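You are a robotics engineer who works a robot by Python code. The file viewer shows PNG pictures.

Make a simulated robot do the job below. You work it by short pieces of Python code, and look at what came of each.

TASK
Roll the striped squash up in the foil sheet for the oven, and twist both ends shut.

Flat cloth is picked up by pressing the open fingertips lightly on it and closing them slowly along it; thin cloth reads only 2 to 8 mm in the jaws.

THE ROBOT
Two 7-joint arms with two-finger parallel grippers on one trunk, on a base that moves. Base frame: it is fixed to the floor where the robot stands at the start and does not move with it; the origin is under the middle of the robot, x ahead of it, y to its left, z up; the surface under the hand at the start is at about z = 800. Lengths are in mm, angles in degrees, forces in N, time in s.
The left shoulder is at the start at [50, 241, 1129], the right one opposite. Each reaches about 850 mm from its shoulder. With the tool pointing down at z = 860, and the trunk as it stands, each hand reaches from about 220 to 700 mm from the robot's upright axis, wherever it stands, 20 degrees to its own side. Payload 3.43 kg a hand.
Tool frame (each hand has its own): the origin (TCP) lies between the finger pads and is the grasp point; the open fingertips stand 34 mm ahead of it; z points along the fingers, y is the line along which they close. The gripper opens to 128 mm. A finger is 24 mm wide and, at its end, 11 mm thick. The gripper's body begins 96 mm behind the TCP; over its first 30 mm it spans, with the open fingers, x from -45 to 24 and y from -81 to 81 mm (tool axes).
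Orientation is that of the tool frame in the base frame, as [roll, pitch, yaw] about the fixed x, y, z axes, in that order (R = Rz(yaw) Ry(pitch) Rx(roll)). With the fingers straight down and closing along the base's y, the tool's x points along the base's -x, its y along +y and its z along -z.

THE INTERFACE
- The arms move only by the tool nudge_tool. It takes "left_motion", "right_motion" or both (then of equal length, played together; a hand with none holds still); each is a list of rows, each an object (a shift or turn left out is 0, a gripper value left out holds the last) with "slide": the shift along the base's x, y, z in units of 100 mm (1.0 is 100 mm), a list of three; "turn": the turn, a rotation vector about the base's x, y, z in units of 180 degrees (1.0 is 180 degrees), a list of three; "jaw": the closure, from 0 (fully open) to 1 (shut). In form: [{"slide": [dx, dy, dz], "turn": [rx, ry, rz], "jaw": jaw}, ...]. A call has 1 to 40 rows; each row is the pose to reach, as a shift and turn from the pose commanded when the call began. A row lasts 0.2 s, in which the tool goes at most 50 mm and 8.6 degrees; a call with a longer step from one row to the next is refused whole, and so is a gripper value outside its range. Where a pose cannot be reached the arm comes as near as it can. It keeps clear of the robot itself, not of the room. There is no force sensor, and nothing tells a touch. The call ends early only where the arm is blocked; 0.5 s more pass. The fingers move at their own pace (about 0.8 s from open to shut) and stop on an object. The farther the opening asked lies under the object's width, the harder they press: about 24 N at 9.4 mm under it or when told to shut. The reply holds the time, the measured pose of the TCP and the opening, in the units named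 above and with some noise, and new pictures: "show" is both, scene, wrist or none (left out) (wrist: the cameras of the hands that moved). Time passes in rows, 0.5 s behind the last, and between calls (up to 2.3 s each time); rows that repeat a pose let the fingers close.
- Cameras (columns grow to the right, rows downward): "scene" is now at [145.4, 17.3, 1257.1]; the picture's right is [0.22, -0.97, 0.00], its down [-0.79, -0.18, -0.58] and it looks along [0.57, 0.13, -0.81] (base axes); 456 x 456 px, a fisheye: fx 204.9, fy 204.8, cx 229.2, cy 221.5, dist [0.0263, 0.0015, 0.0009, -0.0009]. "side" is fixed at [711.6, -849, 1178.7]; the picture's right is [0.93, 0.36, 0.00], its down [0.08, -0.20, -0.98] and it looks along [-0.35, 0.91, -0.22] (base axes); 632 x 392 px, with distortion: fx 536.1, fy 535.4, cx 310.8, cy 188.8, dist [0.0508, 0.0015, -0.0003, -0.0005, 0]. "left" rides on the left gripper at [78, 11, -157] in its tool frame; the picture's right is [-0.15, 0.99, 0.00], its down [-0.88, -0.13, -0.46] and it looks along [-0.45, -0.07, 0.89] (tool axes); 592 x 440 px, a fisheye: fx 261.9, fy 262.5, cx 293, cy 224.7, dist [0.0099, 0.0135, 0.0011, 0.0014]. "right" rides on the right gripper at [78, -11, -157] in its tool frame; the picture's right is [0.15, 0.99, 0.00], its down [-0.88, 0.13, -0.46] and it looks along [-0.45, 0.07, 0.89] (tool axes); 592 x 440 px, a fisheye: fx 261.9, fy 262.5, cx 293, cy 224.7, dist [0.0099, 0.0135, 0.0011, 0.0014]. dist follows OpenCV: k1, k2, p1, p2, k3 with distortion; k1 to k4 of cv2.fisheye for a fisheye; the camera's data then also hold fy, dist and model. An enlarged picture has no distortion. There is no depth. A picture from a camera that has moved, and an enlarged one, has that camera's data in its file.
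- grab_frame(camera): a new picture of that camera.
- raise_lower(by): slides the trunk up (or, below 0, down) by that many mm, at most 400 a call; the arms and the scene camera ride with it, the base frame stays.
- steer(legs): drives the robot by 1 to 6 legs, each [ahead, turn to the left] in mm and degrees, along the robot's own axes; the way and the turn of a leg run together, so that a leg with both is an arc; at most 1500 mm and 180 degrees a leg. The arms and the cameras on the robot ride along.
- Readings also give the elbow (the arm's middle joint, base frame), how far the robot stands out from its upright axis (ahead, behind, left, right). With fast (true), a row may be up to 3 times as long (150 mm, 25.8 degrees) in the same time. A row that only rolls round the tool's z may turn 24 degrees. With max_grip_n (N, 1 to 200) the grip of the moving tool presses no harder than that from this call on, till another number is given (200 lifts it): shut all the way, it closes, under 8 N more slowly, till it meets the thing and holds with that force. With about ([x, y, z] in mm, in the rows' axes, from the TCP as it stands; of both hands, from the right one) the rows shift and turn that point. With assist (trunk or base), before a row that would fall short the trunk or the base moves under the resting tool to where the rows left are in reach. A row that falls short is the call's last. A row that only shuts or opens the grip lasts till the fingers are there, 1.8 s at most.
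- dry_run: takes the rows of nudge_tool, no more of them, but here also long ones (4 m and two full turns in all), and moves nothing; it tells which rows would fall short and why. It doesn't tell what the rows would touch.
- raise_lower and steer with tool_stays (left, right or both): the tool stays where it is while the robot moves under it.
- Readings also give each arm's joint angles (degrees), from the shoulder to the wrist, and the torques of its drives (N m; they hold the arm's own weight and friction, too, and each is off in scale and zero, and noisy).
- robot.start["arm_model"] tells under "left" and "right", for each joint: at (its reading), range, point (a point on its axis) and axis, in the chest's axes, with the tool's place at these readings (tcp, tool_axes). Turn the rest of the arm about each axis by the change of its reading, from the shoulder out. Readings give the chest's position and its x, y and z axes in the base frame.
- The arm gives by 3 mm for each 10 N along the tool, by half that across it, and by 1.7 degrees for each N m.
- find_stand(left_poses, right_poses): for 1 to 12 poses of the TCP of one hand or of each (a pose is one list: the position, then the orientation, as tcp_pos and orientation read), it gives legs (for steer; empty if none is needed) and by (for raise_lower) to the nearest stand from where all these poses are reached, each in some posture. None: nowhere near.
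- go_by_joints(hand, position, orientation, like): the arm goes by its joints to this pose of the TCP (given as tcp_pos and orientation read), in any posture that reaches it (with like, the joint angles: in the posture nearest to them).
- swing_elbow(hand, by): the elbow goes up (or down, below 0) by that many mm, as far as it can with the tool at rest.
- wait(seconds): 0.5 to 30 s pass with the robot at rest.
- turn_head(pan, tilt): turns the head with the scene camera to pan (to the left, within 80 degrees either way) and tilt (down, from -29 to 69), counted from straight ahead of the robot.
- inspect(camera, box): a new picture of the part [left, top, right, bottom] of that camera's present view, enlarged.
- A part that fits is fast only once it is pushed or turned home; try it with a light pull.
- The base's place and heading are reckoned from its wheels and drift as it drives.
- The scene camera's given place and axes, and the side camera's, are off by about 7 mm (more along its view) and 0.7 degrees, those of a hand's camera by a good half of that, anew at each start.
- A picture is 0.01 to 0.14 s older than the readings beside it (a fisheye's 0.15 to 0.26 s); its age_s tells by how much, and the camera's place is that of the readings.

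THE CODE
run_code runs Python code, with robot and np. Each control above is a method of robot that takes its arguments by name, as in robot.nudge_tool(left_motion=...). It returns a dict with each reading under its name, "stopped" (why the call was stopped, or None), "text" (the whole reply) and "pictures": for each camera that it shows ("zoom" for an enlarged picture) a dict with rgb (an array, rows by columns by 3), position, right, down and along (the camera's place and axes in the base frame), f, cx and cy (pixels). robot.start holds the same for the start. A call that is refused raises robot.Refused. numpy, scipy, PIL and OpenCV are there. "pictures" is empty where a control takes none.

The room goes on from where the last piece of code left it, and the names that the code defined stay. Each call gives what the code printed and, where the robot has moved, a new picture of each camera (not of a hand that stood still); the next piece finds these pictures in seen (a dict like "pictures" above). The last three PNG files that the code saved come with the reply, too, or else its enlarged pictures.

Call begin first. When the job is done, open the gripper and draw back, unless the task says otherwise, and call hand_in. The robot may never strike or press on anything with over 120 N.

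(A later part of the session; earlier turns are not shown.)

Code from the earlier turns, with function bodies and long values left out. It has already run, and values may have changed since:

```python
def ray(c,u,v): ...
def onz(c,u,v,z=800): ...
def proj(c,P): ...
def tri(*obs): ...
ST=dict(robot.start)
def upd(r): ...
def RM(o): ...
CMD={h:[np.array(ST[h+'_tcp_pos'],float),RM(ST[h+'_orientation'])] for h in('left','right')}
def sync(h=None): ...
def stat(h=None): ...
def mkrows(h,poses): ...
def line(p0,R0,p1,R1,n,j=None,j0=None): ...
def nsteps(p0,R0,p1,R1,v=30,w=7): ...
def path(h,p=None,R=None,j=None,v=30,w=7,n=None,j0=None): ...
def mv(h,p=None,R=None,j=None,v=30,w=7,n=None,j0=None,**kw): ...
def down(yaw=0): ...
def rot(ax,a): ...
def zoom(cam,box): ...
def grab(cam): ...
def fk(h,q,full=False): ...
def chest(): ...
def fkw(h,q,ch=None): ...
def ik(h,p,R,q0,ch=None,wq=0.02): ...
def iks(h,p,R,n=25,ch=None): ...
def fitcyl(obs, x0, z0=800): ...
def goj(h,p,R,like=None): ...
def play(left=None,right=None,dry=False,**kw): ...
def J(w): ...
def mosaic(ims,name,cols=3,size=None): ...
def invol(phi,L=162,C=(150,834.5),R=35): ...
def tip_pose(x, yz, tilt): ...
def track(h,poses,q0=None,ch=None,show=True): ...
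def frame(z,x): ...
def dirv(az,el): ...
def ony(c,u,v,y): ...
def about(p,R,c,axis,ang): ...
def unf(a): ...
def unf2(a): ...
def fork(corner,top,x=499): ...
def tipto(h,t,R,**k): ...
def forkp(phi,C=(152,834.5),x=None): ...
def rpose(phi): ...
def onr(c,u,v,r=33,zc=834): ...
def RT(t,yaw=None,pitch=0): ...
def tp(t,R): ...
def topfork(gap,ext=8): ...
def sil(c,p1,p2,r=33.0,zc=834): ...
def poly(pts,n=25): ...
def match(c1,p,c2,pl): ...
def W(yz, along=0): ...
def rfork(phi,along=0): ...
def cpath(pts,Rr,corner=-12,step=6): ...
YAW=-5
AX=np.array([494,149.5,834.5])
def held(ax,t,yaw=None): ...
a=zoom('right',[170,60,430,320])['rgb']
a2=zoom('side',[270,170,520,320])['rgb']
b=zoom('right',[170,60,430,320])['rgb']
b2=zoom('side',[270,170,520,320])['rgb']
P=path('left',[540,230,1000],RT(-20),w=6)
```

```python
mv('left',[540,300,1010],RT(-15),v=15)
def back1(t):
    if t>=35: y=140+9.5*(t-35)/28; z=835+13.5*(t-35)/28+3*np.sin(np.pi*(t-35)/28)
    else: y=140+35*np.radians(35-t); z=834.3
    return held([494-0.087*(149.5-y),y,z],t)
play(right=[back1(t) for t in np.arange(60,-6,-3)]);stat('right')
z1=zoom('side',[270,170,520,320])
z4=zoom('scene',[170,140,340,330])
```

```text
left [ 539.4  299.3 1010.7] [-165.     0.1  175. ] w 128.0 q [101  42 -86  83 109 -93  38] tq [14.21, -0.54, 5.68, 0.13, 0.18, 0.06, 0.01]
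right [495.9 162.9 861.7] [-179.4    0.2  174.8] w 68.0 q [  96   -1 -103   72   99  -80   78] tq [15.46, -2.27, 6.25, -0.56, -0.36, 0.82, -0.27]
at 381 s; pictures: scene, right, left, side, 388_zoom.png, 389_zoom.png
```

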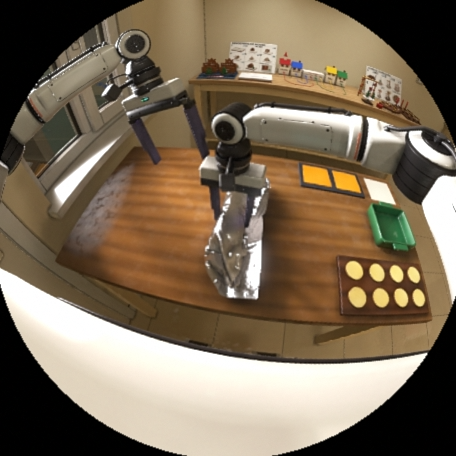

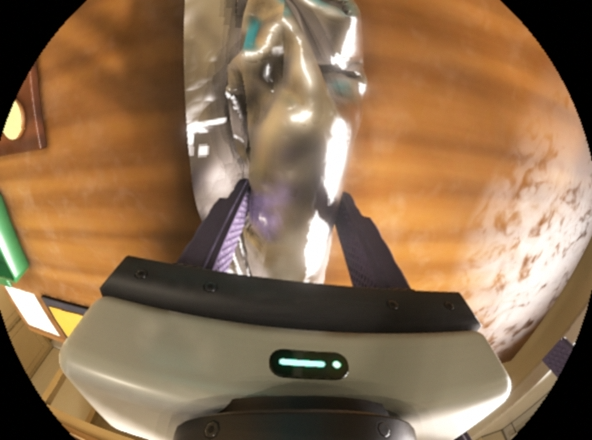

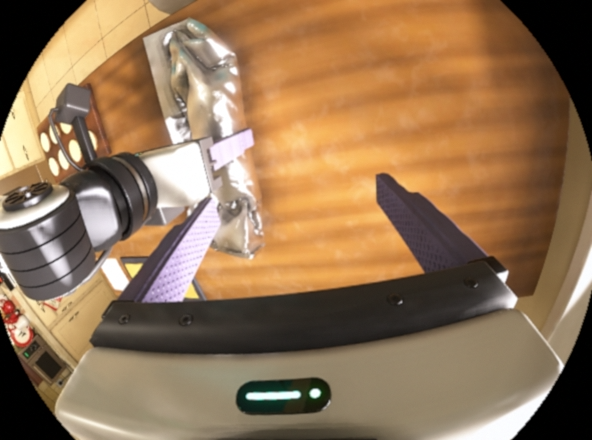

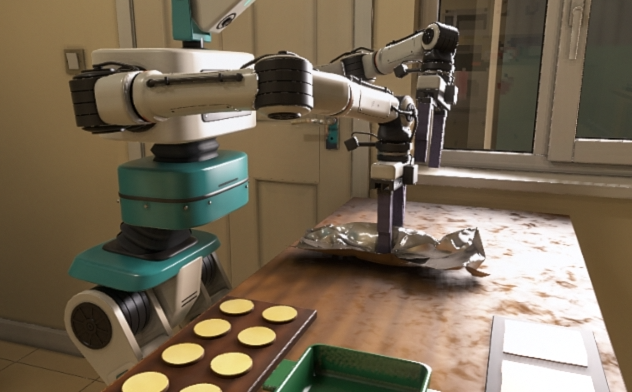

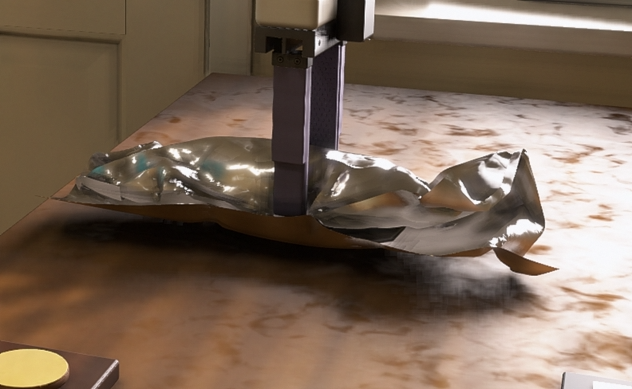

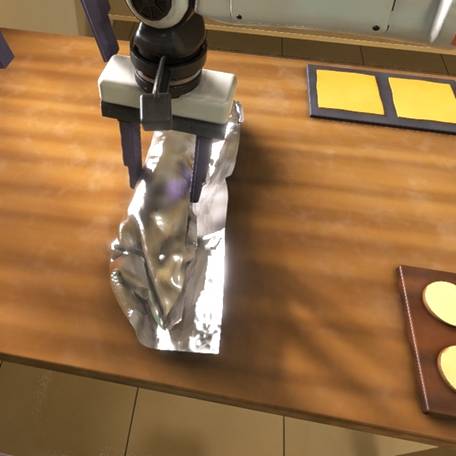

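```python
mv('right',j=J(76),j0=J(58),n=5)
mv('right',j=J(84),j0=J(76),n=3)
p0,R0=CMD['right']
mv('right',p0-70*R0.apply([0,0,1]),v=10)
Rk=frame(dirv(86,-45),[0,0,1])
tipto('right',[540,70,925],Rk,v=12,w=7,j=J(118))
zr=zoom('right',[130,70,460,330])
z4=zoom('scene',[170,140,340,330])
z1=zoom('side',[270,170,520,320])
```

```text
right [496.7 162.4 861.5] [-179.3    0.5  174.6] w 75.9 q [  96   -1 -103   72   99  -80   78] tq [14.95, -4.08, 6.6, -0.47, -0.06, 0.97, -0.25]
right [496.5 162.  861.5] [-179.3    0.5  174.7] w 83.9 q [  96   -1 -103   72   99  -80   78] tq [14.31, -2.97, 6.68, -0.4, -0.02, 0.99, -0.26]
right [496.5 163.6 925.9] [-177.7   -0.3  174.5] w 83.9 q [101  -2 -98  70 103 -88  77] tq [18.34, -2.8, 9.42, -0.73, 0.27, 1.43, -0.31]
right [538.6  45.8 949.7] [179.9 -44.8  85.8] w 118.0 q [ 89  44 -90  94 119 -54 134] tq [14.69, -0.89, 6.88, -0.14, 0.41, 0.52, -0.17]
at 389 s; pictures: scene, right, left, side, 395_zoom.png, 396_zoom.png, 397_zoom.png
```

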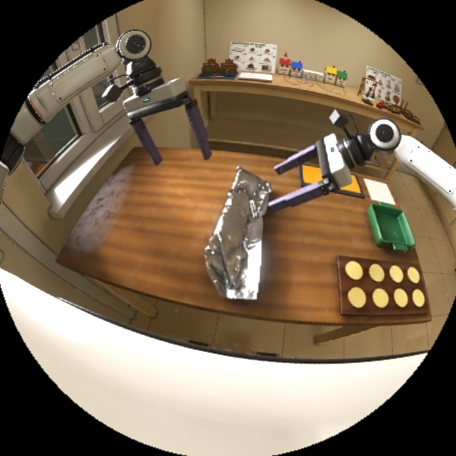

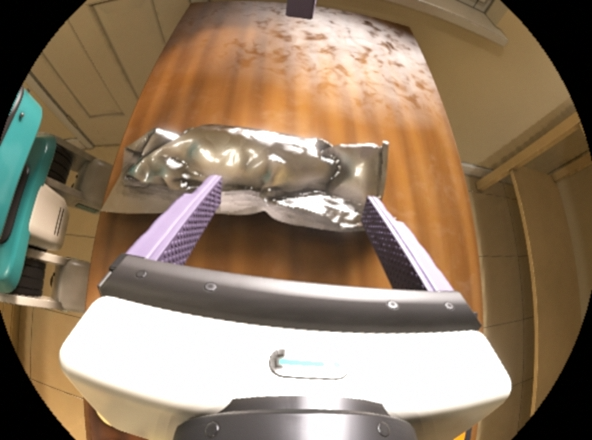

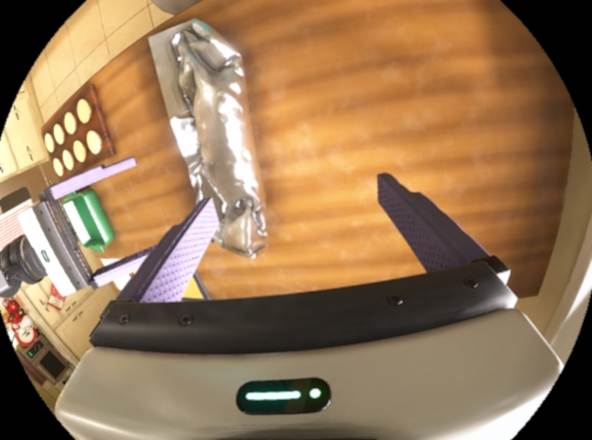

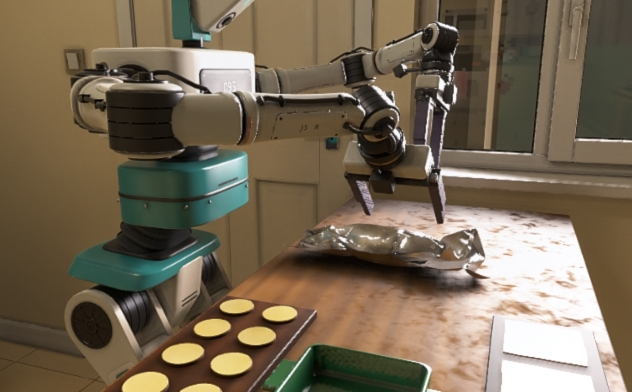

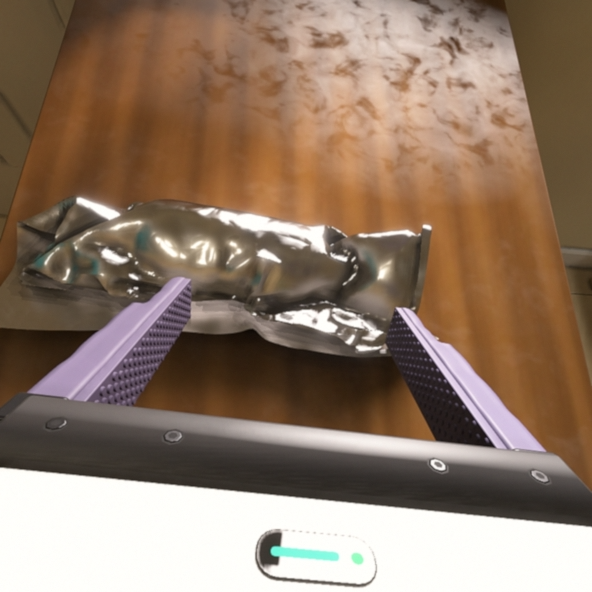

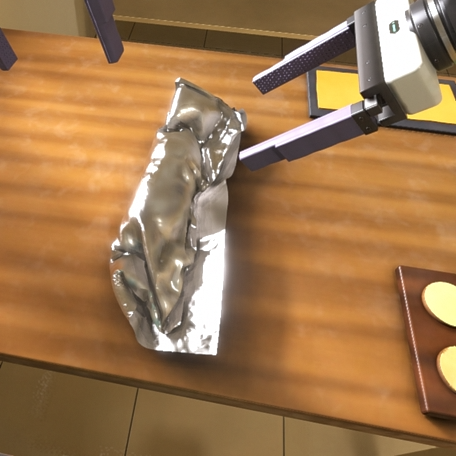

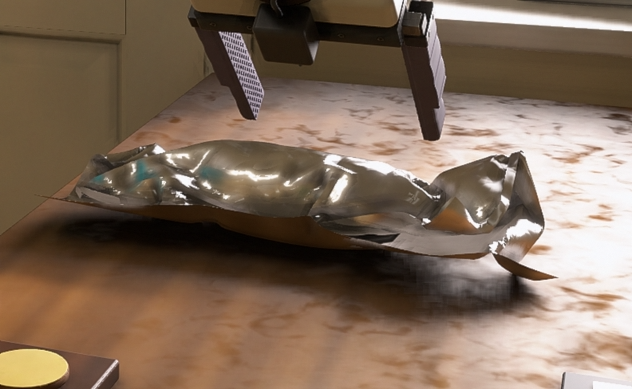

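```python
from scipy.spatial import cKDTree
def boxpts(x,y,z,s=7):
    g=[np.linspace(a,b,max(2,int(np.ceil((b-a)/s))+1)) for a,b in(x,y,z)]
    P=np.array(np.meshgrid(*g,indexing='ij')).reshape(3,-1).T
    m=np.zeros(len(P),bool)
    for i,(a,b) in enumerate((x,y,z)): m|=np.isclose(P[:,i],a)|np.isclose(P[:,i],b)
    return P[m]
def cylpts(r,z0,z1):
    a=np.linspace(0,2*np.pi,32,endpoint=False)
    return np.array([[r*np.cos(t),r*np.sin(t),z] for t in a for z in np.arange(z0,z1+1,8)])
def handpts(h,w):
    s=11 if h=='left' else -11
    P=[boxpts((-26,26),(-83,83),(-160,-96)),boxpts((-46,-24),(-22,22),(-150,-96)),cylpts(45,-200,-150),cylpts(55,-285,-200),boxpts((55,103),(s-22,s+22),(-185,-140))]
    for sg in(1,-1):
        f=np.r_[boxpts((-12,12),(w/2,w/2+11),(0,34),5),boxpts((-13,13),(w/2,w/2+19),(-96,0),6)];f[:,1]*=sg;P.append(f)
    return np.concatenate(P)
def hw(h,p,R,w): return R.apply(handpts(h,w))+p
def clear(L=None,R=None,wl=None,wr=None):
    wl=ST['left_width'] if wl is None else wl;wr=ST['right_width'] if wr is None else wr
    L=L or [CMD['left']];R=R or [CMD['right']];n=max(len(L),len(R));L=list(L)+[L[-1]]*(n-len(L));R=list(R)+[R[-1]]*(n-len(R))
    hl,hr=handpts('left',wl),handpts('right',wr);d=[];zl_=[];zr_=[]
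    for a,b in zip(L,R):
        A_=a[1].apply(hl)+a[0];B_=b[1].apply(hr)+b[0]
        d.append(cKDTree(A_).query(B_)[0].min());zl_.append(A_[:,2].min());zr_.append(B_[:,2].min())
    print('clearance hands %.0f, lowest L %.1f R %.1f'%(min(d),min(zl_),min(zr_)));return min(d)
clear([(np.array([539.4,299.3,1010.7]),RT(-15))],[held([496,163,834.3],-3)],128,68)
print('back',onz(z4,128,215,838),onz(z4,155,140,838),'front',onz(z4,190,215,835),onz(z4,200,160,835))
mv('right',[480,-120,990],Rk,v=20)
def vb(ax,t,d=61): R=RT(t);return np.array(ax,float)-d*R.apply([0,0,1]),R,None
AX=np.array([492,162,834.5])
P=path('left',vb(AX,26,110)[0],RT(26),v=15,w=4,j=J(44));clear(P,wl=128)
play(left=P);stat('left')
zl=zoom('left',[170,60,430,320])
print(proj(zl,[AX+[0,0,0],AX+[-50,4.4,0],AX+[50,-4.4,0]]))
```

```text
clearance hands 2, lowest L 958.4 R 824.0
back [454.2 206.4 838. ] [588.4 197.8 838. ] front [470.2 130.8 835. ] [564.4 129.7 835. ]
right [ 478.4 -121.   989.8] [179.6 -44.9  86. ] w 118.0 q [ 88  71 -83 102 128 -70 120] tq [10.06, -0.98, 6.69, -0.09, 0.58, 0.33, -0.09]
clearance hands 83, lowest L 869.9 R 957.5
left [487.8 114.1 934.2] [154.   -0.1 175.1] w 43.9 q [ 104   -7 -106   70   99 -103   68] tq [14.79, 2.49, 4.59, -0.55, -0.25, -0.5, 0.06]
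[[273.2 297.4]
 [259.4 206.4]
 [284.9 374.6]]
at 394 s; pictures: scene, right, left, side, 401_zoom.png
```

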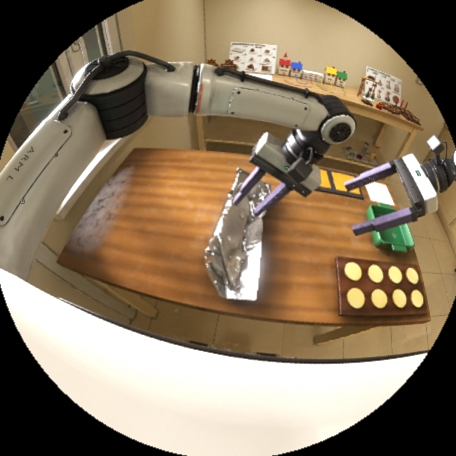

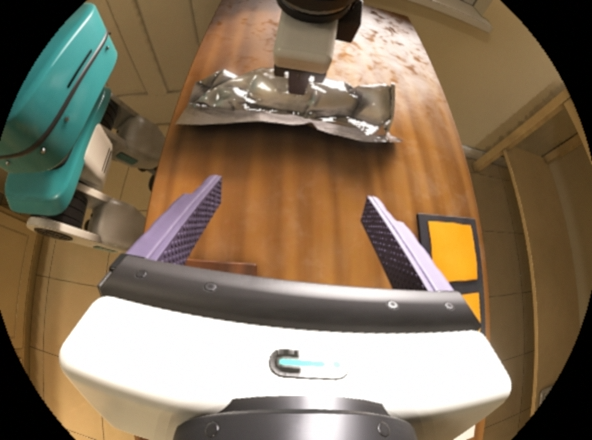

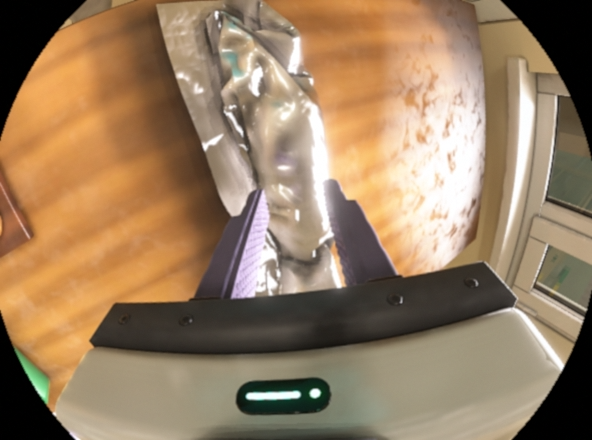

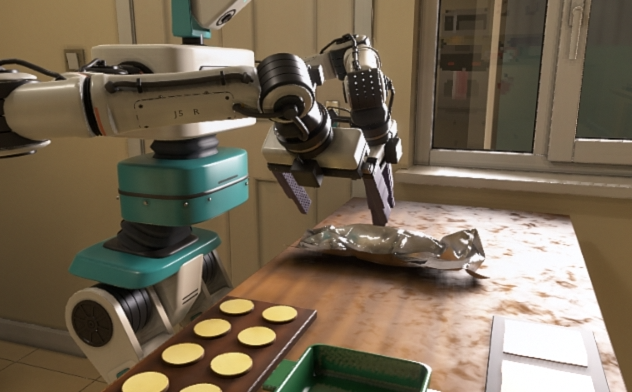

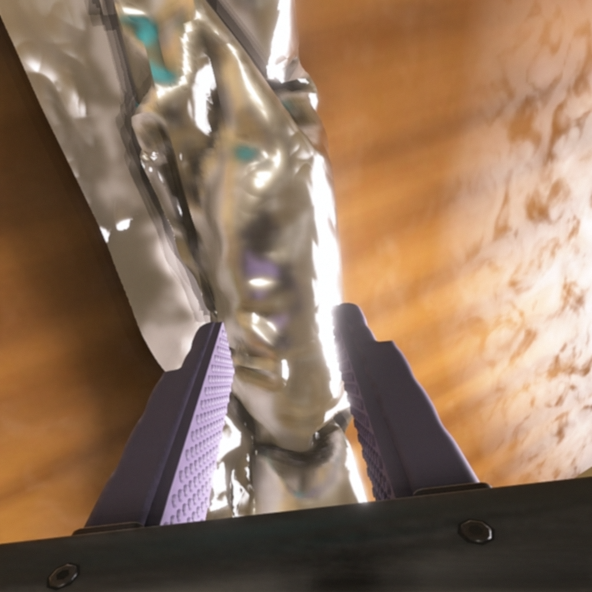

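```python
AX=np.array([492,164,834.5])
mv('left',vb(AX,26,70)[0],RT(26),v=8)
for d in (65,63,61.5,60,58.5):
    mv('left',vb(AX,26,d)[0],n=2)
    if ST['left_joint torques'][0]<13.2: break
print(d)
```

```text
left [488.  133.3 898.1] [154.1  -0.2 174.9] w 43.9 q [ 100   -4 -108   74   96  -99   69] tq [15.02, 2.31, 4.31, -0.21, -0.29, -0.52, 0.08]
left [489.3 135.9 894.7] [154.1  -0.2 174.9] w 43.9 q [ 100   -4 -108   74   96  -99   69] tq [14.78, 2.06, 4.32, -0.2, -0.24, -0.53, 0.08]
left [490.  136.6 891.4] [154.1  -0.1 174.8] w 43.9 q [ 100   -3 -108   75   96  -99   70] tq [14.5, 2.05, 4.28, -0.5, -0.24, -0.54, 0.03]
left [490.9 138.1 890.2] [154.1  -0.2 174.9] w 43.9 q [ 100   -3 -109   74   96  -99   69] tq [14.42, 1.27, 4.27, -0.2, -0.28, -0.5, 0.07]
left [488.9 137.8 887.4] [154.1  -0.2 174.8] w 43.9 q [  99   -3 -109   75   96  -99   69] tq [14.51, 2.07, 4.33, -0.24, -0.27, -0.52, 0.06]
left [489.5 138.3 887.7] [154.1  -0.2 174.8] w 44.2 q [  99   -3 -109   75   96  -98   70] tq [14.47, 1.68, 4.27, -0.77, -0.17, -0.76, 0.04]
58.5
at 400 s; pictures: scene, left, side
```

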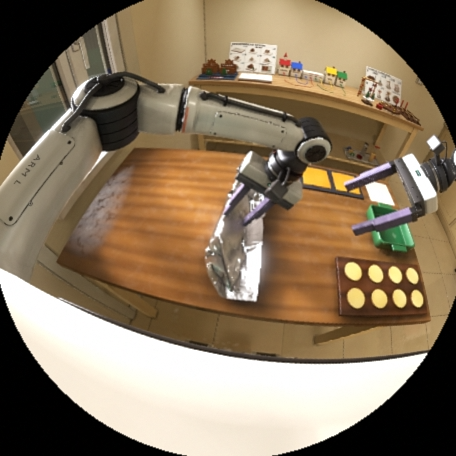

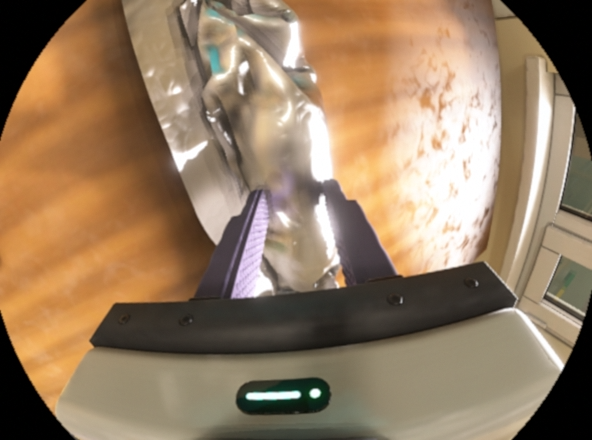

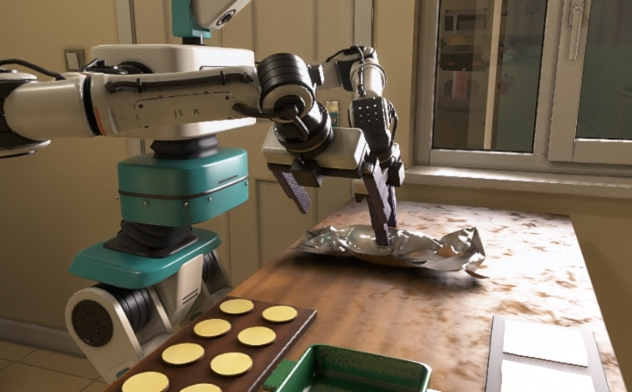

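```python
mv('left',vb(AX,26,56)[0],n=3)
b_=rot('z',YAW).apply([0,1,0])
P=[vb(AX+b_*34.5*np.radians(26-t),t,56) for t in np.arange(23,-29,-3)]
clear(P);play(left=P);stat('left')
AX=AX+b_*34.5*np.radians(26+28);print(AX)
zr=zoom('right',[150,20,430,220])
z4=zoom('scene',[150,140,320,330])
z1=zoom('side',[270,170,520,320])
```

```text
left [489.9 138.6 887.3] [154.1  -0.1 174.8] w 44.1 q [  99   -3 -109   75   95  -98   69] tq [14.23, 2.21, 3.8, -0.16, -0.25, -0.54, 0.06]
clearance hands 99, lowest L 838.4 R 957.5
left [498.3 224.3 886.3] [-151.7    0.1  175. ] w 44.6 q [ 88  46 -94  97 109 -65  40] tq [11.72, 0.71, 5.03, 1.61, 0.16, 0.13, 0.0]
[494.8 196.4 834.5]
at 406 s; pictures: scene, left, side, 412_zoom.png, 413_zoom.png, 414_zoom.png
```

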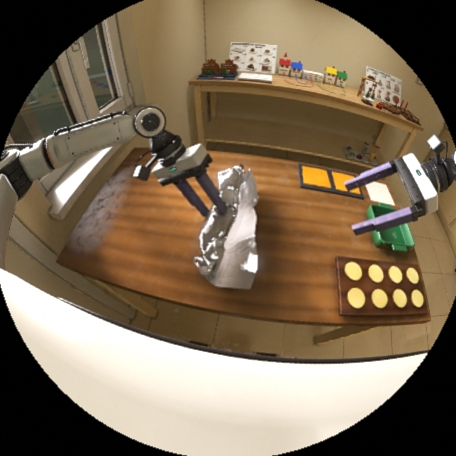

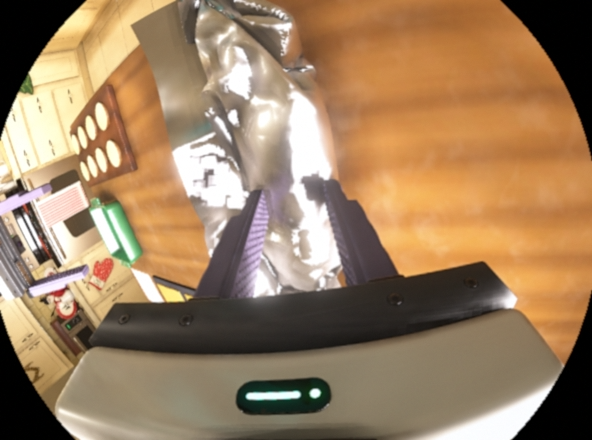

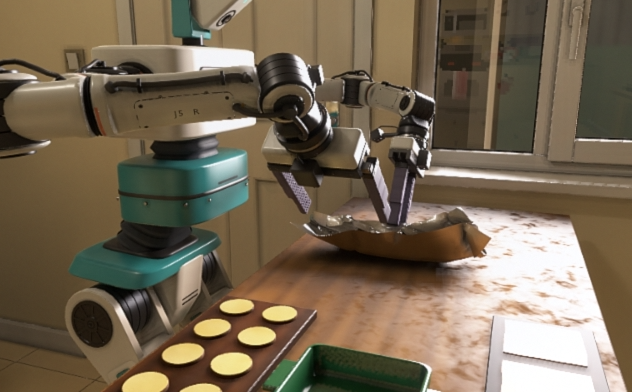

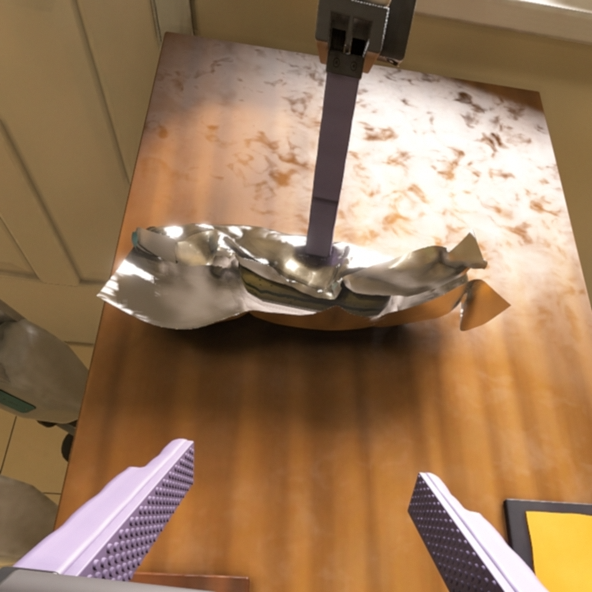

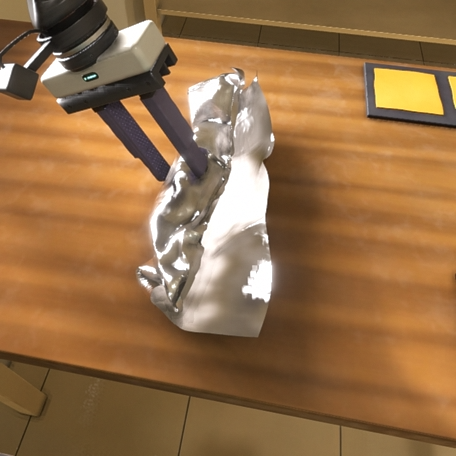

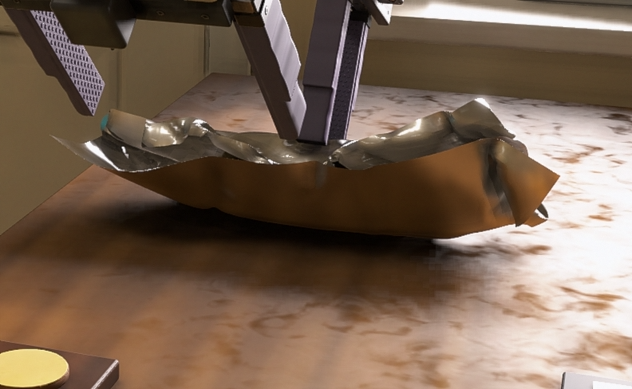

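```python
zrA=zr;z4A=z4;z1A=z1
Rk=frame(dirv(85,-50),[0,0,1])
P=path('right',tp([530,90,925],Rk),Rk,v=15);clear(None,P);play(right=P);stat('right')
zr=zoom('right',[130,70,460,330])
zl=zoom('left',[130,60,390,320])
```

```text
clearance hands 89, lowest L 838.3 R 917.3
right [525.9  67.4 950.2] [179.8 -39.8  85.2] w 118.0 q [ 88  40 -88  96 110 -56 145] tq [13.81, 0.15, 6.98, 0.67, 0.32, 0.67, -0.11]
at 411 s; pictures: scene, right, side, 417_zoom.png, 418_zoom.png
```

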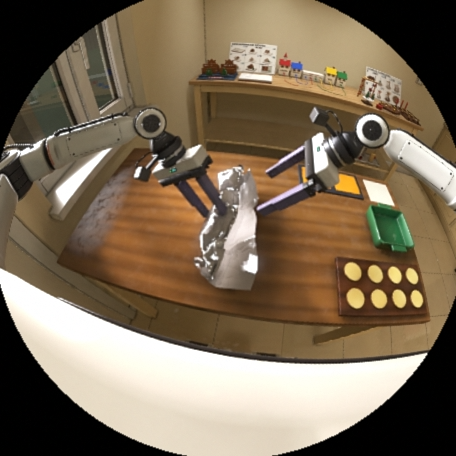

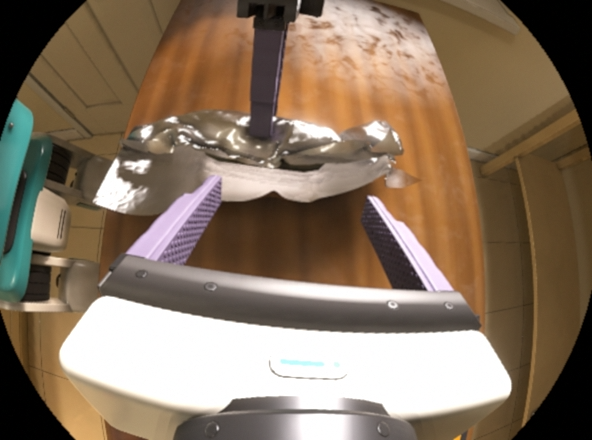

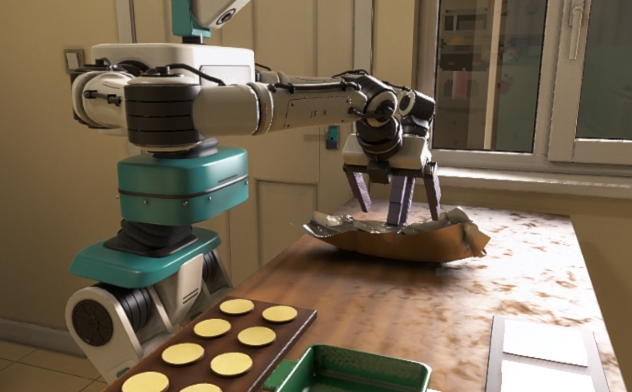

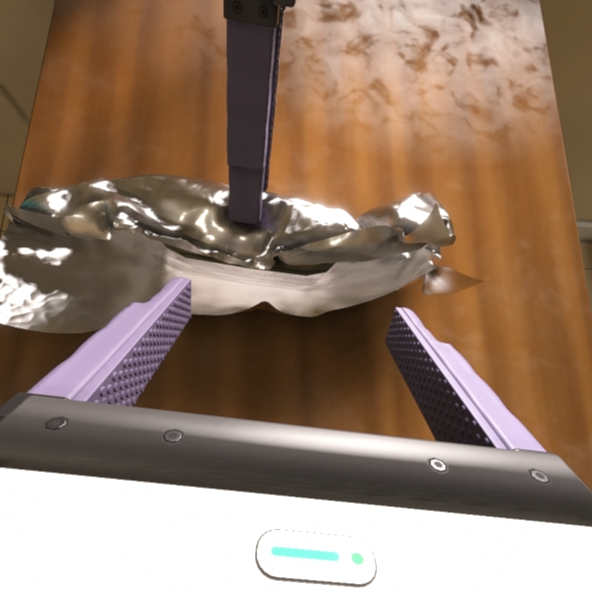

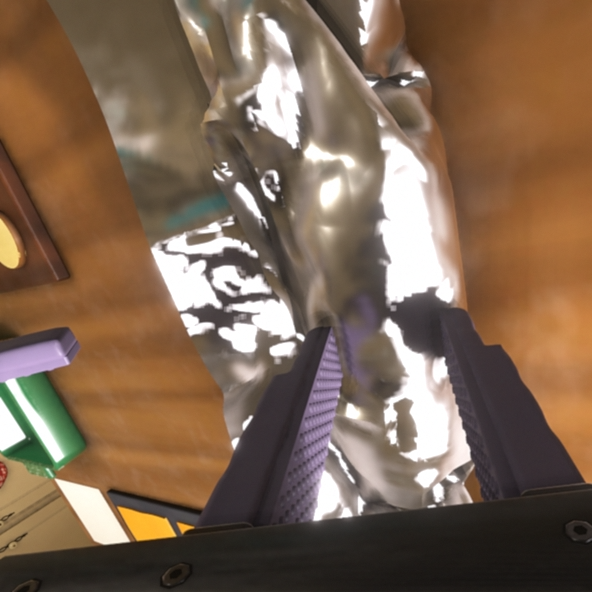

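```python
innA=[(135,235),(200,265),(238,262),(290,285),(330,299),(342,285),(360,293),(410,297),(470,268)]
for p in [(115,238),(190,255),(268,268),(300,263),(340,262),(380,255),(420,243)]: print('in',p,match(zr,p,zrA,innA))
outA=[(98,296),(140,320),(180,330),(250,312),(300,315),(335,307),(375,317),(430,300),(467,280)]
for p in [(80,332),(190,315),(240,313),(265,303),(305,317),(380,300),(435,268)]: print('out',p,match(zr,p,zrA,outA))
print('far outer corner',tri((zr,484,281),(zrA,510,306)),'far inner corner',tri((zr,438,204),(zrA,470,233)))
print('near outer corner',tri((seen['right'],93,202),(zrA,97,296)))
for p in [(205,240),(218,195),(232,160),(234,120),(243,85)]: print('scene inner',p,onz(z4A,*p,865))
```

```text
in (115, 238) (array([402.2, 159.6, 869.4]), [0.1, 0.1])
in (190, 255) (array([456.9, 151.2, 867.4]), [0.2, 0.2])
in (268, 268) (array([515.4, 142.6, 872.9]), [0.0, 0.0])
in (300, 263) (array([540.9, 154.8, 859.9]), [0.1, 0.1])
in (340, 262) (array([573.9, 159.6, 856.8]), [0.1, 0.1])
in (380, 255) (array([605. , 165.2, 863. ]), [0.5, 0.5])
in (420, 243) (array([629.5, 167.2, 882.5]), [0.5, 0.5])
out (80, 332) (array([385. ,  88.7, 863.7]), [0.4, 0.4])
out (190, 315) (array([462.9, 101.4, 877.1]), [0.2, 0.2])
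out (240, 313) (array([497.2, 102.9, 884.1]), [0.3, 0.3])
out (265, 303) (array([514. , 112.8, 879.4]), [0.3, 0.3])
out (305, 317) (array([542.6, 102.4, 884.7]), [0.2, 0.2])
out (380, 300) (array([591.3, 113. , 898.6]), [0.2, 0.2])
out (435, 268) (array([627.4, 137.1, 902.6]), [2.1, 2.1])
far outer corner (array([683.4, 142.7, 876. ]), [0.3, 0.3]) far inner corner (array([627.6, 179.4, 913.4]), [1.2, 1.2])
near outer corner (array([308.8,  97.7, 876.3]), [1.9, 1.9])
scene inner (205, 240) [413.3 167.1 865. ]
scene inner (218, 195) [476.4 163.8 865. ]
scene inner (232, 160) [534. 156. 865.]
scene inner (234, 120) [606.8 164.5 865. ]
scene inner (243, 85) [683.2 162.6 865. ]
at 411 s; pictures: none, as the robot has not moved
```

```python
Rk=frame(dirv(85,-52),[0,0,1]);xk=Rk.apply([1,0,0]);zk=Rk.apply([0,0,1])
a_=rot('z',YAW).apply([1,0,0])
def polar(al,ang,r): 
    t=np.radians(ang);return AX+a_*al+b_*r*np.sin(t)+np.array([0,0,-r*np.cos(t)])
def wipe(al,r=37.5,a0=200,a1=264):
    pts=[polar(al,a0,r)-zk*50,polar(al,a0,r)]+[polar(al,a,r) for a in np.arange(a0+8,a1+1,8)]
    return cpath(pts,Rk,corner=12,step=5)
P=wipe(45)
clear(None,P,wr=14)
mv('right',P[0][0],Rk,v=12,j=J(14))
play(right=P);stat()
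zr=zoom('right',[170,80,430,300])
p0,R0=CMD['right']
mv('right',p0+[0,-20,12],v=6)
mv('right',p0+[10,-50,90],v=12)
zr2=zoom('right',[170,60,430,280])
z4=zoom('scene',[170,140,300,300])
```

```text
clearance hands 15, lowest L 838.2 R 823.6
right [532.4 122.2 924.6] [-179.8  -38.    84.6] w 78.3 q [ 89  30 -93  91 107 -53 150] tq [15.58, -0.33, 6.87, 0.72, 0.09, 0.67, -0.09]
left [498.4 224.2 886.2] [-151.9    0.1  174.9] w 44.9 q [ 87  46 -93  97 109 -65  40] tq [11.83, 0.53, 4.63, 1.37, 0.13, 0.07, 0.04]
right [533.6 126.4 857.6] [-179.8  -37.8   84.8] w 14.2 q [ 82  29 -95  88 104 -47 147] tq [14.99, 0.19, 6.54, 1.41, 0.13, 0.69, -0.04]
right [533.2 105.5 869.6] [-180.   -38.    84.7] w 14.2 q [ 83  32 -94  90 105 -49 145] tq [15.16, -0.13, 6.75, 0.63, 0.29, 0.5, -0.12]
right [541.7  74.7 948.7] [-179.9  -37.9   84.8] w 14.2 q [ 91  36 -90  91 112 -58 144] tq [15.02, -1.08, 7.01, -0.06, 0.35, 0.46, -0.11]
at 421 s; pictures: scene, right, side, 422_zoom.png, 425_zoom.png, 426_zoom.png
```

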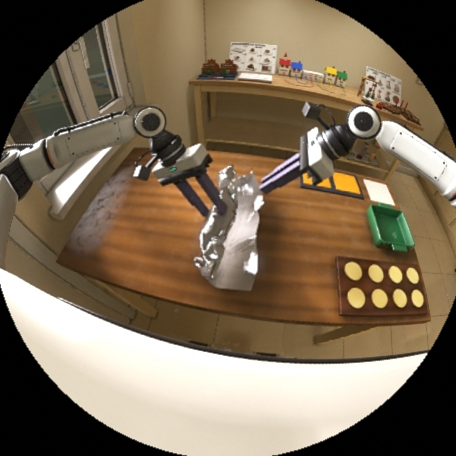

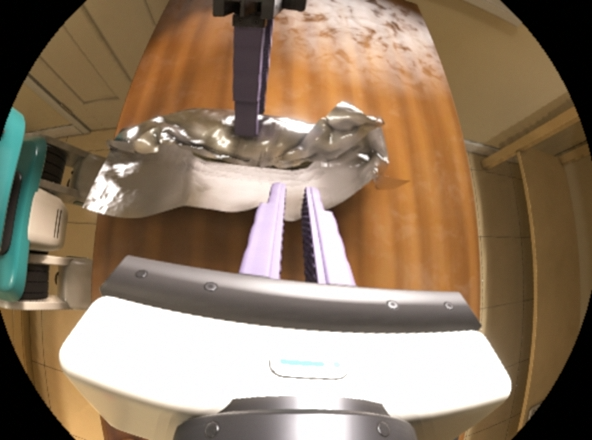

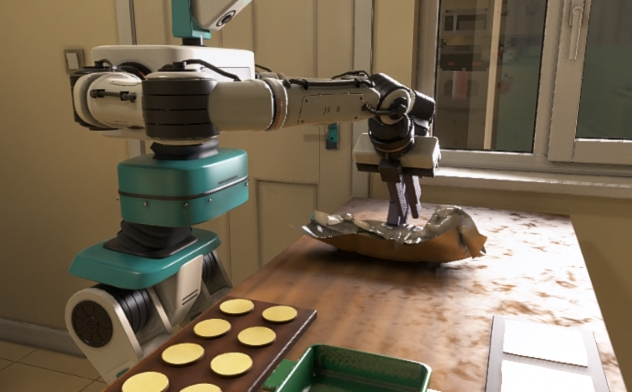

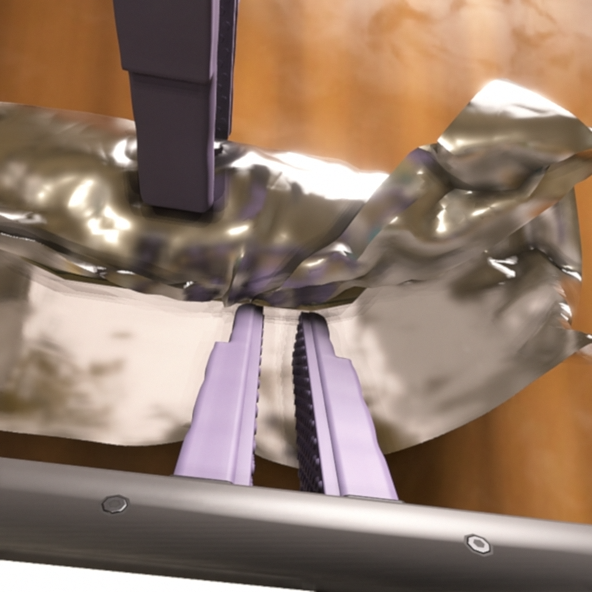

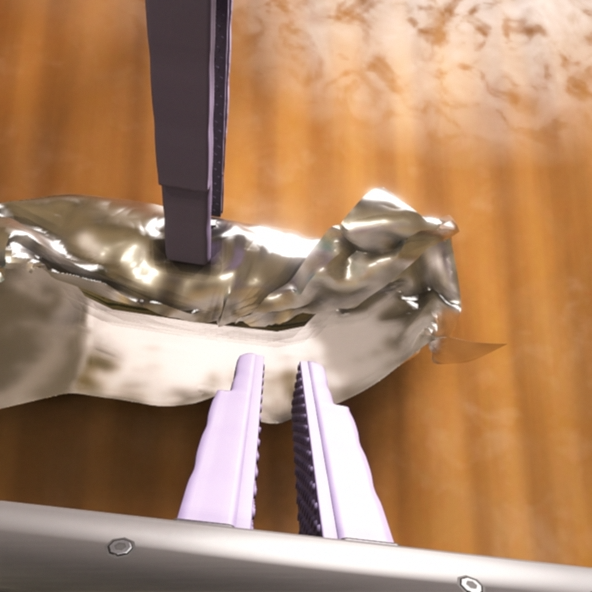

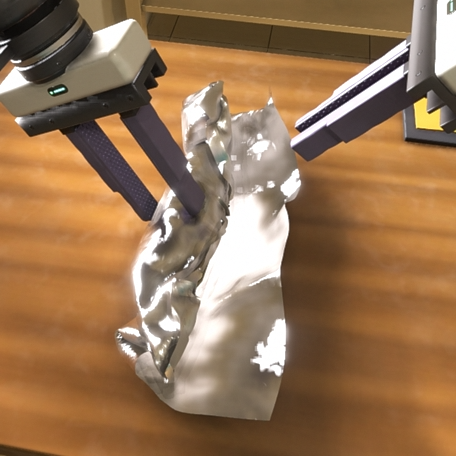

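```python
z1=zoom('side',[390,185,500,275])
print(tri((zr,495,82),(zr2,378,190)),tri((zr,432,147),(zr2,340,225)),tri((zr,345,255),(zr2,292,290)))
print(tri((zr2,458,226),(z4,222,83)),tri((zr2,505,345),(z4,270,92)),tri((zr2,458,310),(z4,232,113)))
zl=zoom('left',[170,170,400,320])
```

```text
(array([595.9, 212. , 903.8]), [0.2, 0.2]) (array([576.7, 191.8, 899.3]), [1.0, 1.0]) (array([553.5, 161.6, 883.3]), [0.8, 0.8])
(array([632.1, 185.7, 920.6]), [2.6, 2.6]) (array([671.6, 137.9, 887.7]), [1.4, 1.4]) (array([664.5, 176.4, 854.8]), [4.8, 4.8])
at 421 s; pictures: 428_zoom.png, 429_zoom.png
```

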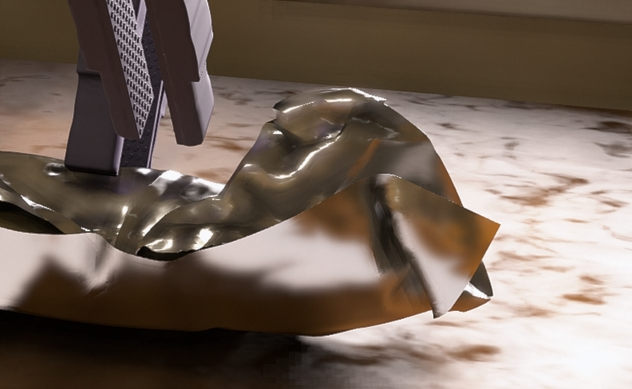

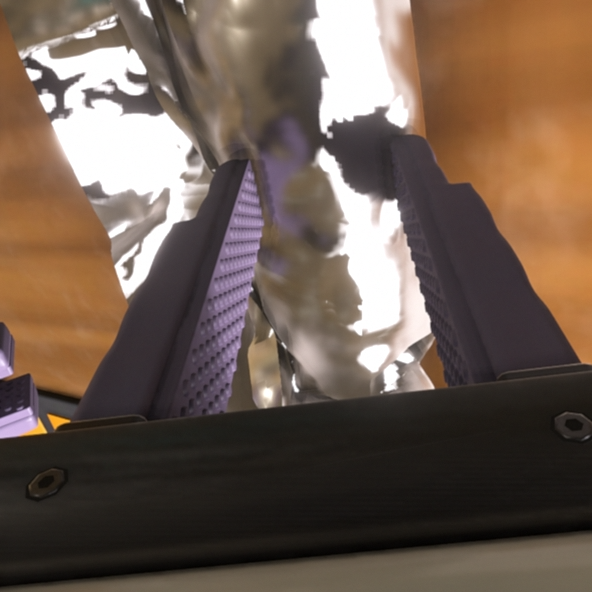

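```python
Rk2=frame(dirv(75,-52),[0,0,1])
pts=[(610,226,945),(610,226,893),(610,198,895),(612,175,884),(614,163,862),(616,166,838)]
P=cpath(pts,Rk2,corner=-12,step=5)
clear(None,P,wr=16)
_=track('right',[P[0],P[10],P[-1]])
P0=path('right',P[0][0],Rk2,v=12,j=J(16));clear(None,P0,wr=16)
r=play(right=P0+P,dry=True)
```

```text
clearance hands 2, lowest L 838.2 R 838.0
[607.  214.9 974.5] [ 95   9 -92  66 108 -55 158] err 0.0 elb [ 388.7 -165.7 1155.4] wr [ 569.5   74.6 1160.4]
[607.  214.9 927.2] [ 90   9 -94  66 106 -51 157] err 0.0 elb [ 389.6 -165.7 1131.4] wr [ 569.5   74.6 1113.2]
[613.  154.9 872.2] [ 85  17 -95  70 106 -47 150] err 0.0 elb [ 380.9 -210.6 1101.2] wr [ 575.5   14.6 1058.2]
clearance hands 22, lowest L 838.2 R 915.7
every row is in reach
at 421 s; pictures: scene, side
```

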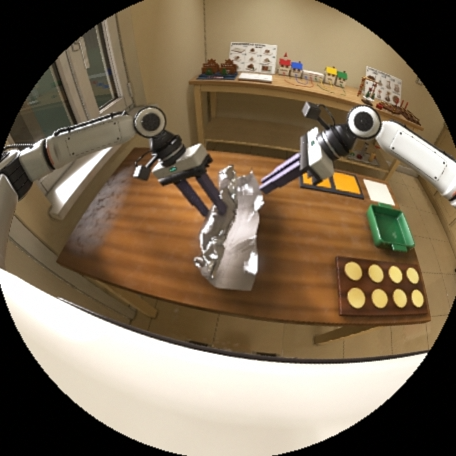

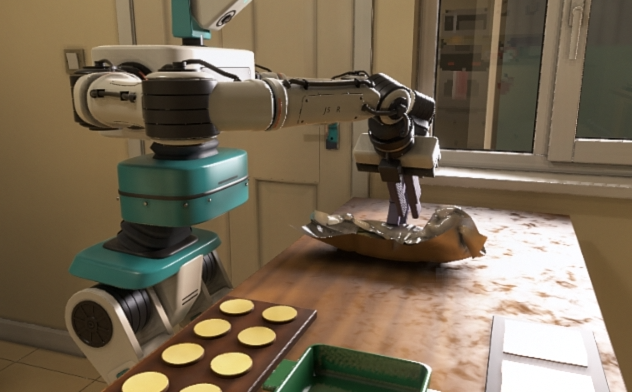

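```python
for az,el in [(85,-52),(90,-48),(95,-48),(90,-42),(100,-50)]:
    Rk2=frame(dirv(az,el),[0,0,1]);P=cpath(pts,Rk2,corner=-12,step=10);print(az,el,end=' ');clear(None,P,wr=16)
    print(max(t[1] for t in track('right',[P[0],P[5]],show=False)),track('right',[P[0]],show=False)[0][0])
```

```text
85 -52 clearance hands 13, lowest L 838.2 R 838.0
0.015387621884572225 [ 92.    6.  -88.4  56.  113.9 -61.9 140.1]
90 -48 clearance hands 27, lowest L 838.2 R 838.0
0.019603366546189258 [ 89.2   6.3 -85.2  52.8 117.2 -63.6 130.4]
95 -48 clearance hands 35, lowest L 838.2 R 838.0
0.028932382061322485 [ 88.8   3.  -83.5  45.3 119.3 -69.  122. ]
90 -42 clearance hands 38, lowest L 838.2 R 838.0
0.01735988017061591 [ 85.8   9.8 -82.6  56.1 119.1 -60.1 127.3]
100 -50 clearance hands 39, lowest L 838.2 R 838.0
0.04927640489602305 [ 89.8  -2.7 -82.9  34.5 120.1 -75.9 114. ]
at 421 s; pictures: none, as the robot has not moved
```

```python
Rk2=frame(dirv(91,-47),[0,0,1])
P=cpath(pts,Rk2,corner=-12,step=5)
mv('right',P[0][0]+[0,-70,10],Rk2,v=12,j=J(16))
mv('right',P[0][0],Rk2,v=12)
play(right=P);stat()
zr=zoom('right',[170,80,430,300])
p0,R0=CMD['right']
mv('right',p0+[0,-8,20],v=6)
mv('right',p0+[-20,-50,100],v=12)
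zr2=zoom('right',[150,60,430,300])
z4=zoom('scene',[170,140,300,300])
```

```text
right [610.3 138.4 983.3] [179.8 -42.9  90.8] w 15.6 q [ 89  18 -83  61 119 -67 127] tq [17.39, -0.91, 6.18, 0.64, 0.56, 0.41, -0.12]
right [609.8 212.6 973.1] [179.9 -42.9  90.8] w 15.6 q [ 87   6 -83  52 116 -64 129] tq [18.42, -0.05, 5.45, 1.14, 0.37, 0.57, -0.05]
left [498.4 224.1 886.1] [-151.9    0.1  174.8] w 45.2 q [ 85  46 -92  97 107 -65  40] tq [11.79, 0.62, 4.56, 1.56, 0.13, 0.02, 0.04]
right [615.9 150.8 871.9] [179.8 -42.9  90.9] w 15.6 q [ 76  13 -82  53 113 -60 118] tq [17.06, -0.49, 5.36, 1.87, 0.39, 0.43, -0.01]
right [617.7 143.1 890.4] [179.7 -42.9  90.8] w 15.6 q [ 77  15 -81  56 113 -62 120] tq [16.94, -1.25, 5.67, 1.09, 0.48, 0.38, -0.14]
right [596.9 100.5 969.3] [179.7 -42.9  90.8] w 15.6 q [ 85  25 -81  69 116 -66 127] tq [16.63, -0.64, 6.58, 0.58, 0.5, 0.42, -0.16]
at 437 s; pictures: scene, right, side, 435_zoom.png, 438_zoom.png, 439_zoom.png
```

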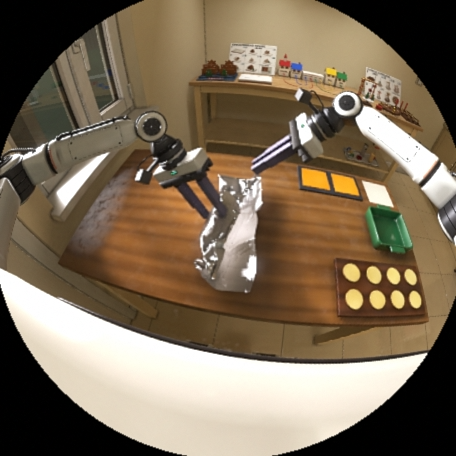

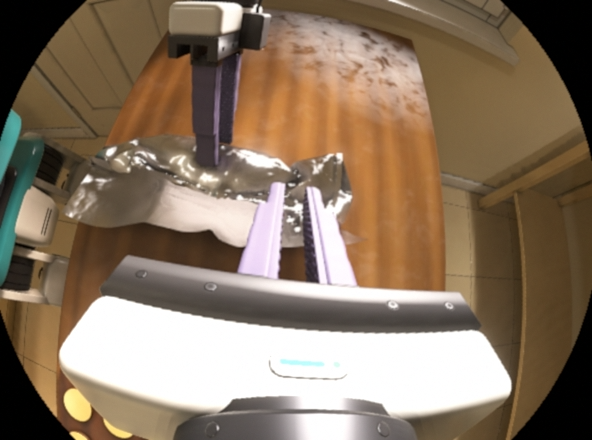

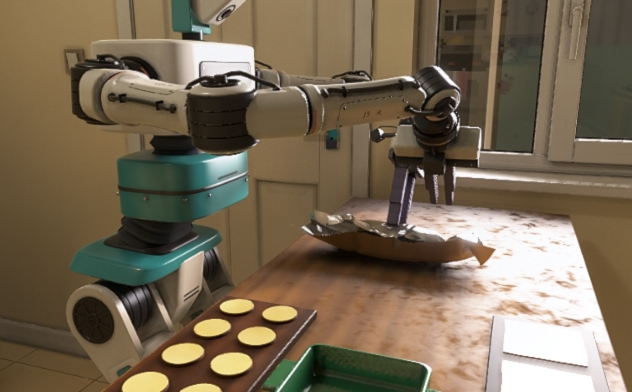

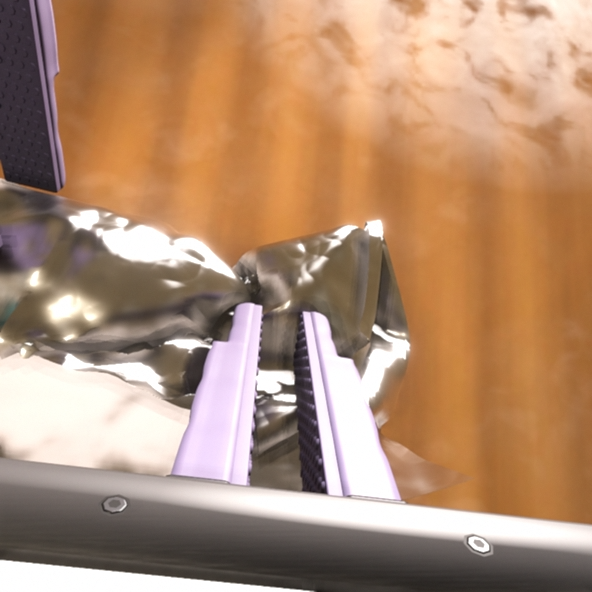

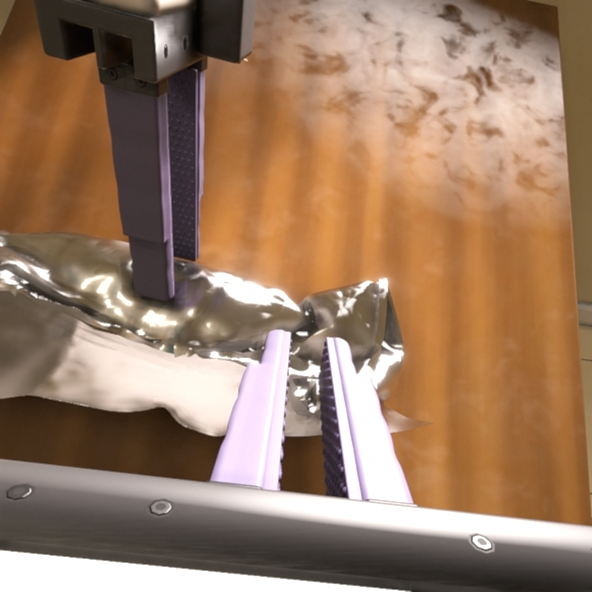

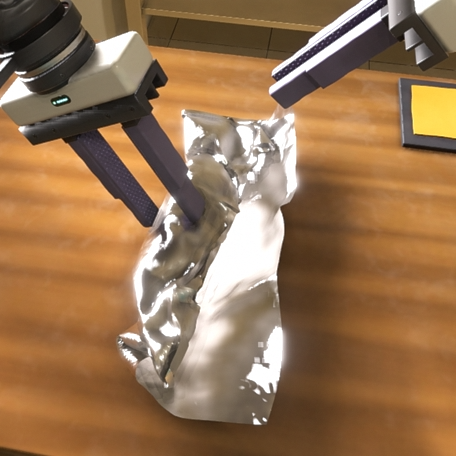

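```python
Rk3=frame(dirv(88,-50),[0,0,1])
P=path('right',tp([575,120,915],Rk3),Rk3,v=12,j=0);clear(None,P,wr=128);play(right=P)
mv('right',j=0,n=3)
zr=zoom('right',[200,90,400,260])
z4=zoom('scene',[195,165,275,245])
print(ST['chest position'],ST['robot x, y, heading'])
```

```text
clearance hands 57, lowest L 838.2 R 907.3
right [573.3  98.  941.2] [180.  -40.2  87.9] w 127.7 q [ 85  29 -86  79 112 -60 135] tq [16.18, -0.69, 6.97, 1.02, 0.38, 0.58, -0.08]
[27.5, 101.1, 1138.7] [27.5, 105.5, 0.4]
at 439 s; pictures: scene, right, side, 443_zoom.png, 444_zoom.png
```

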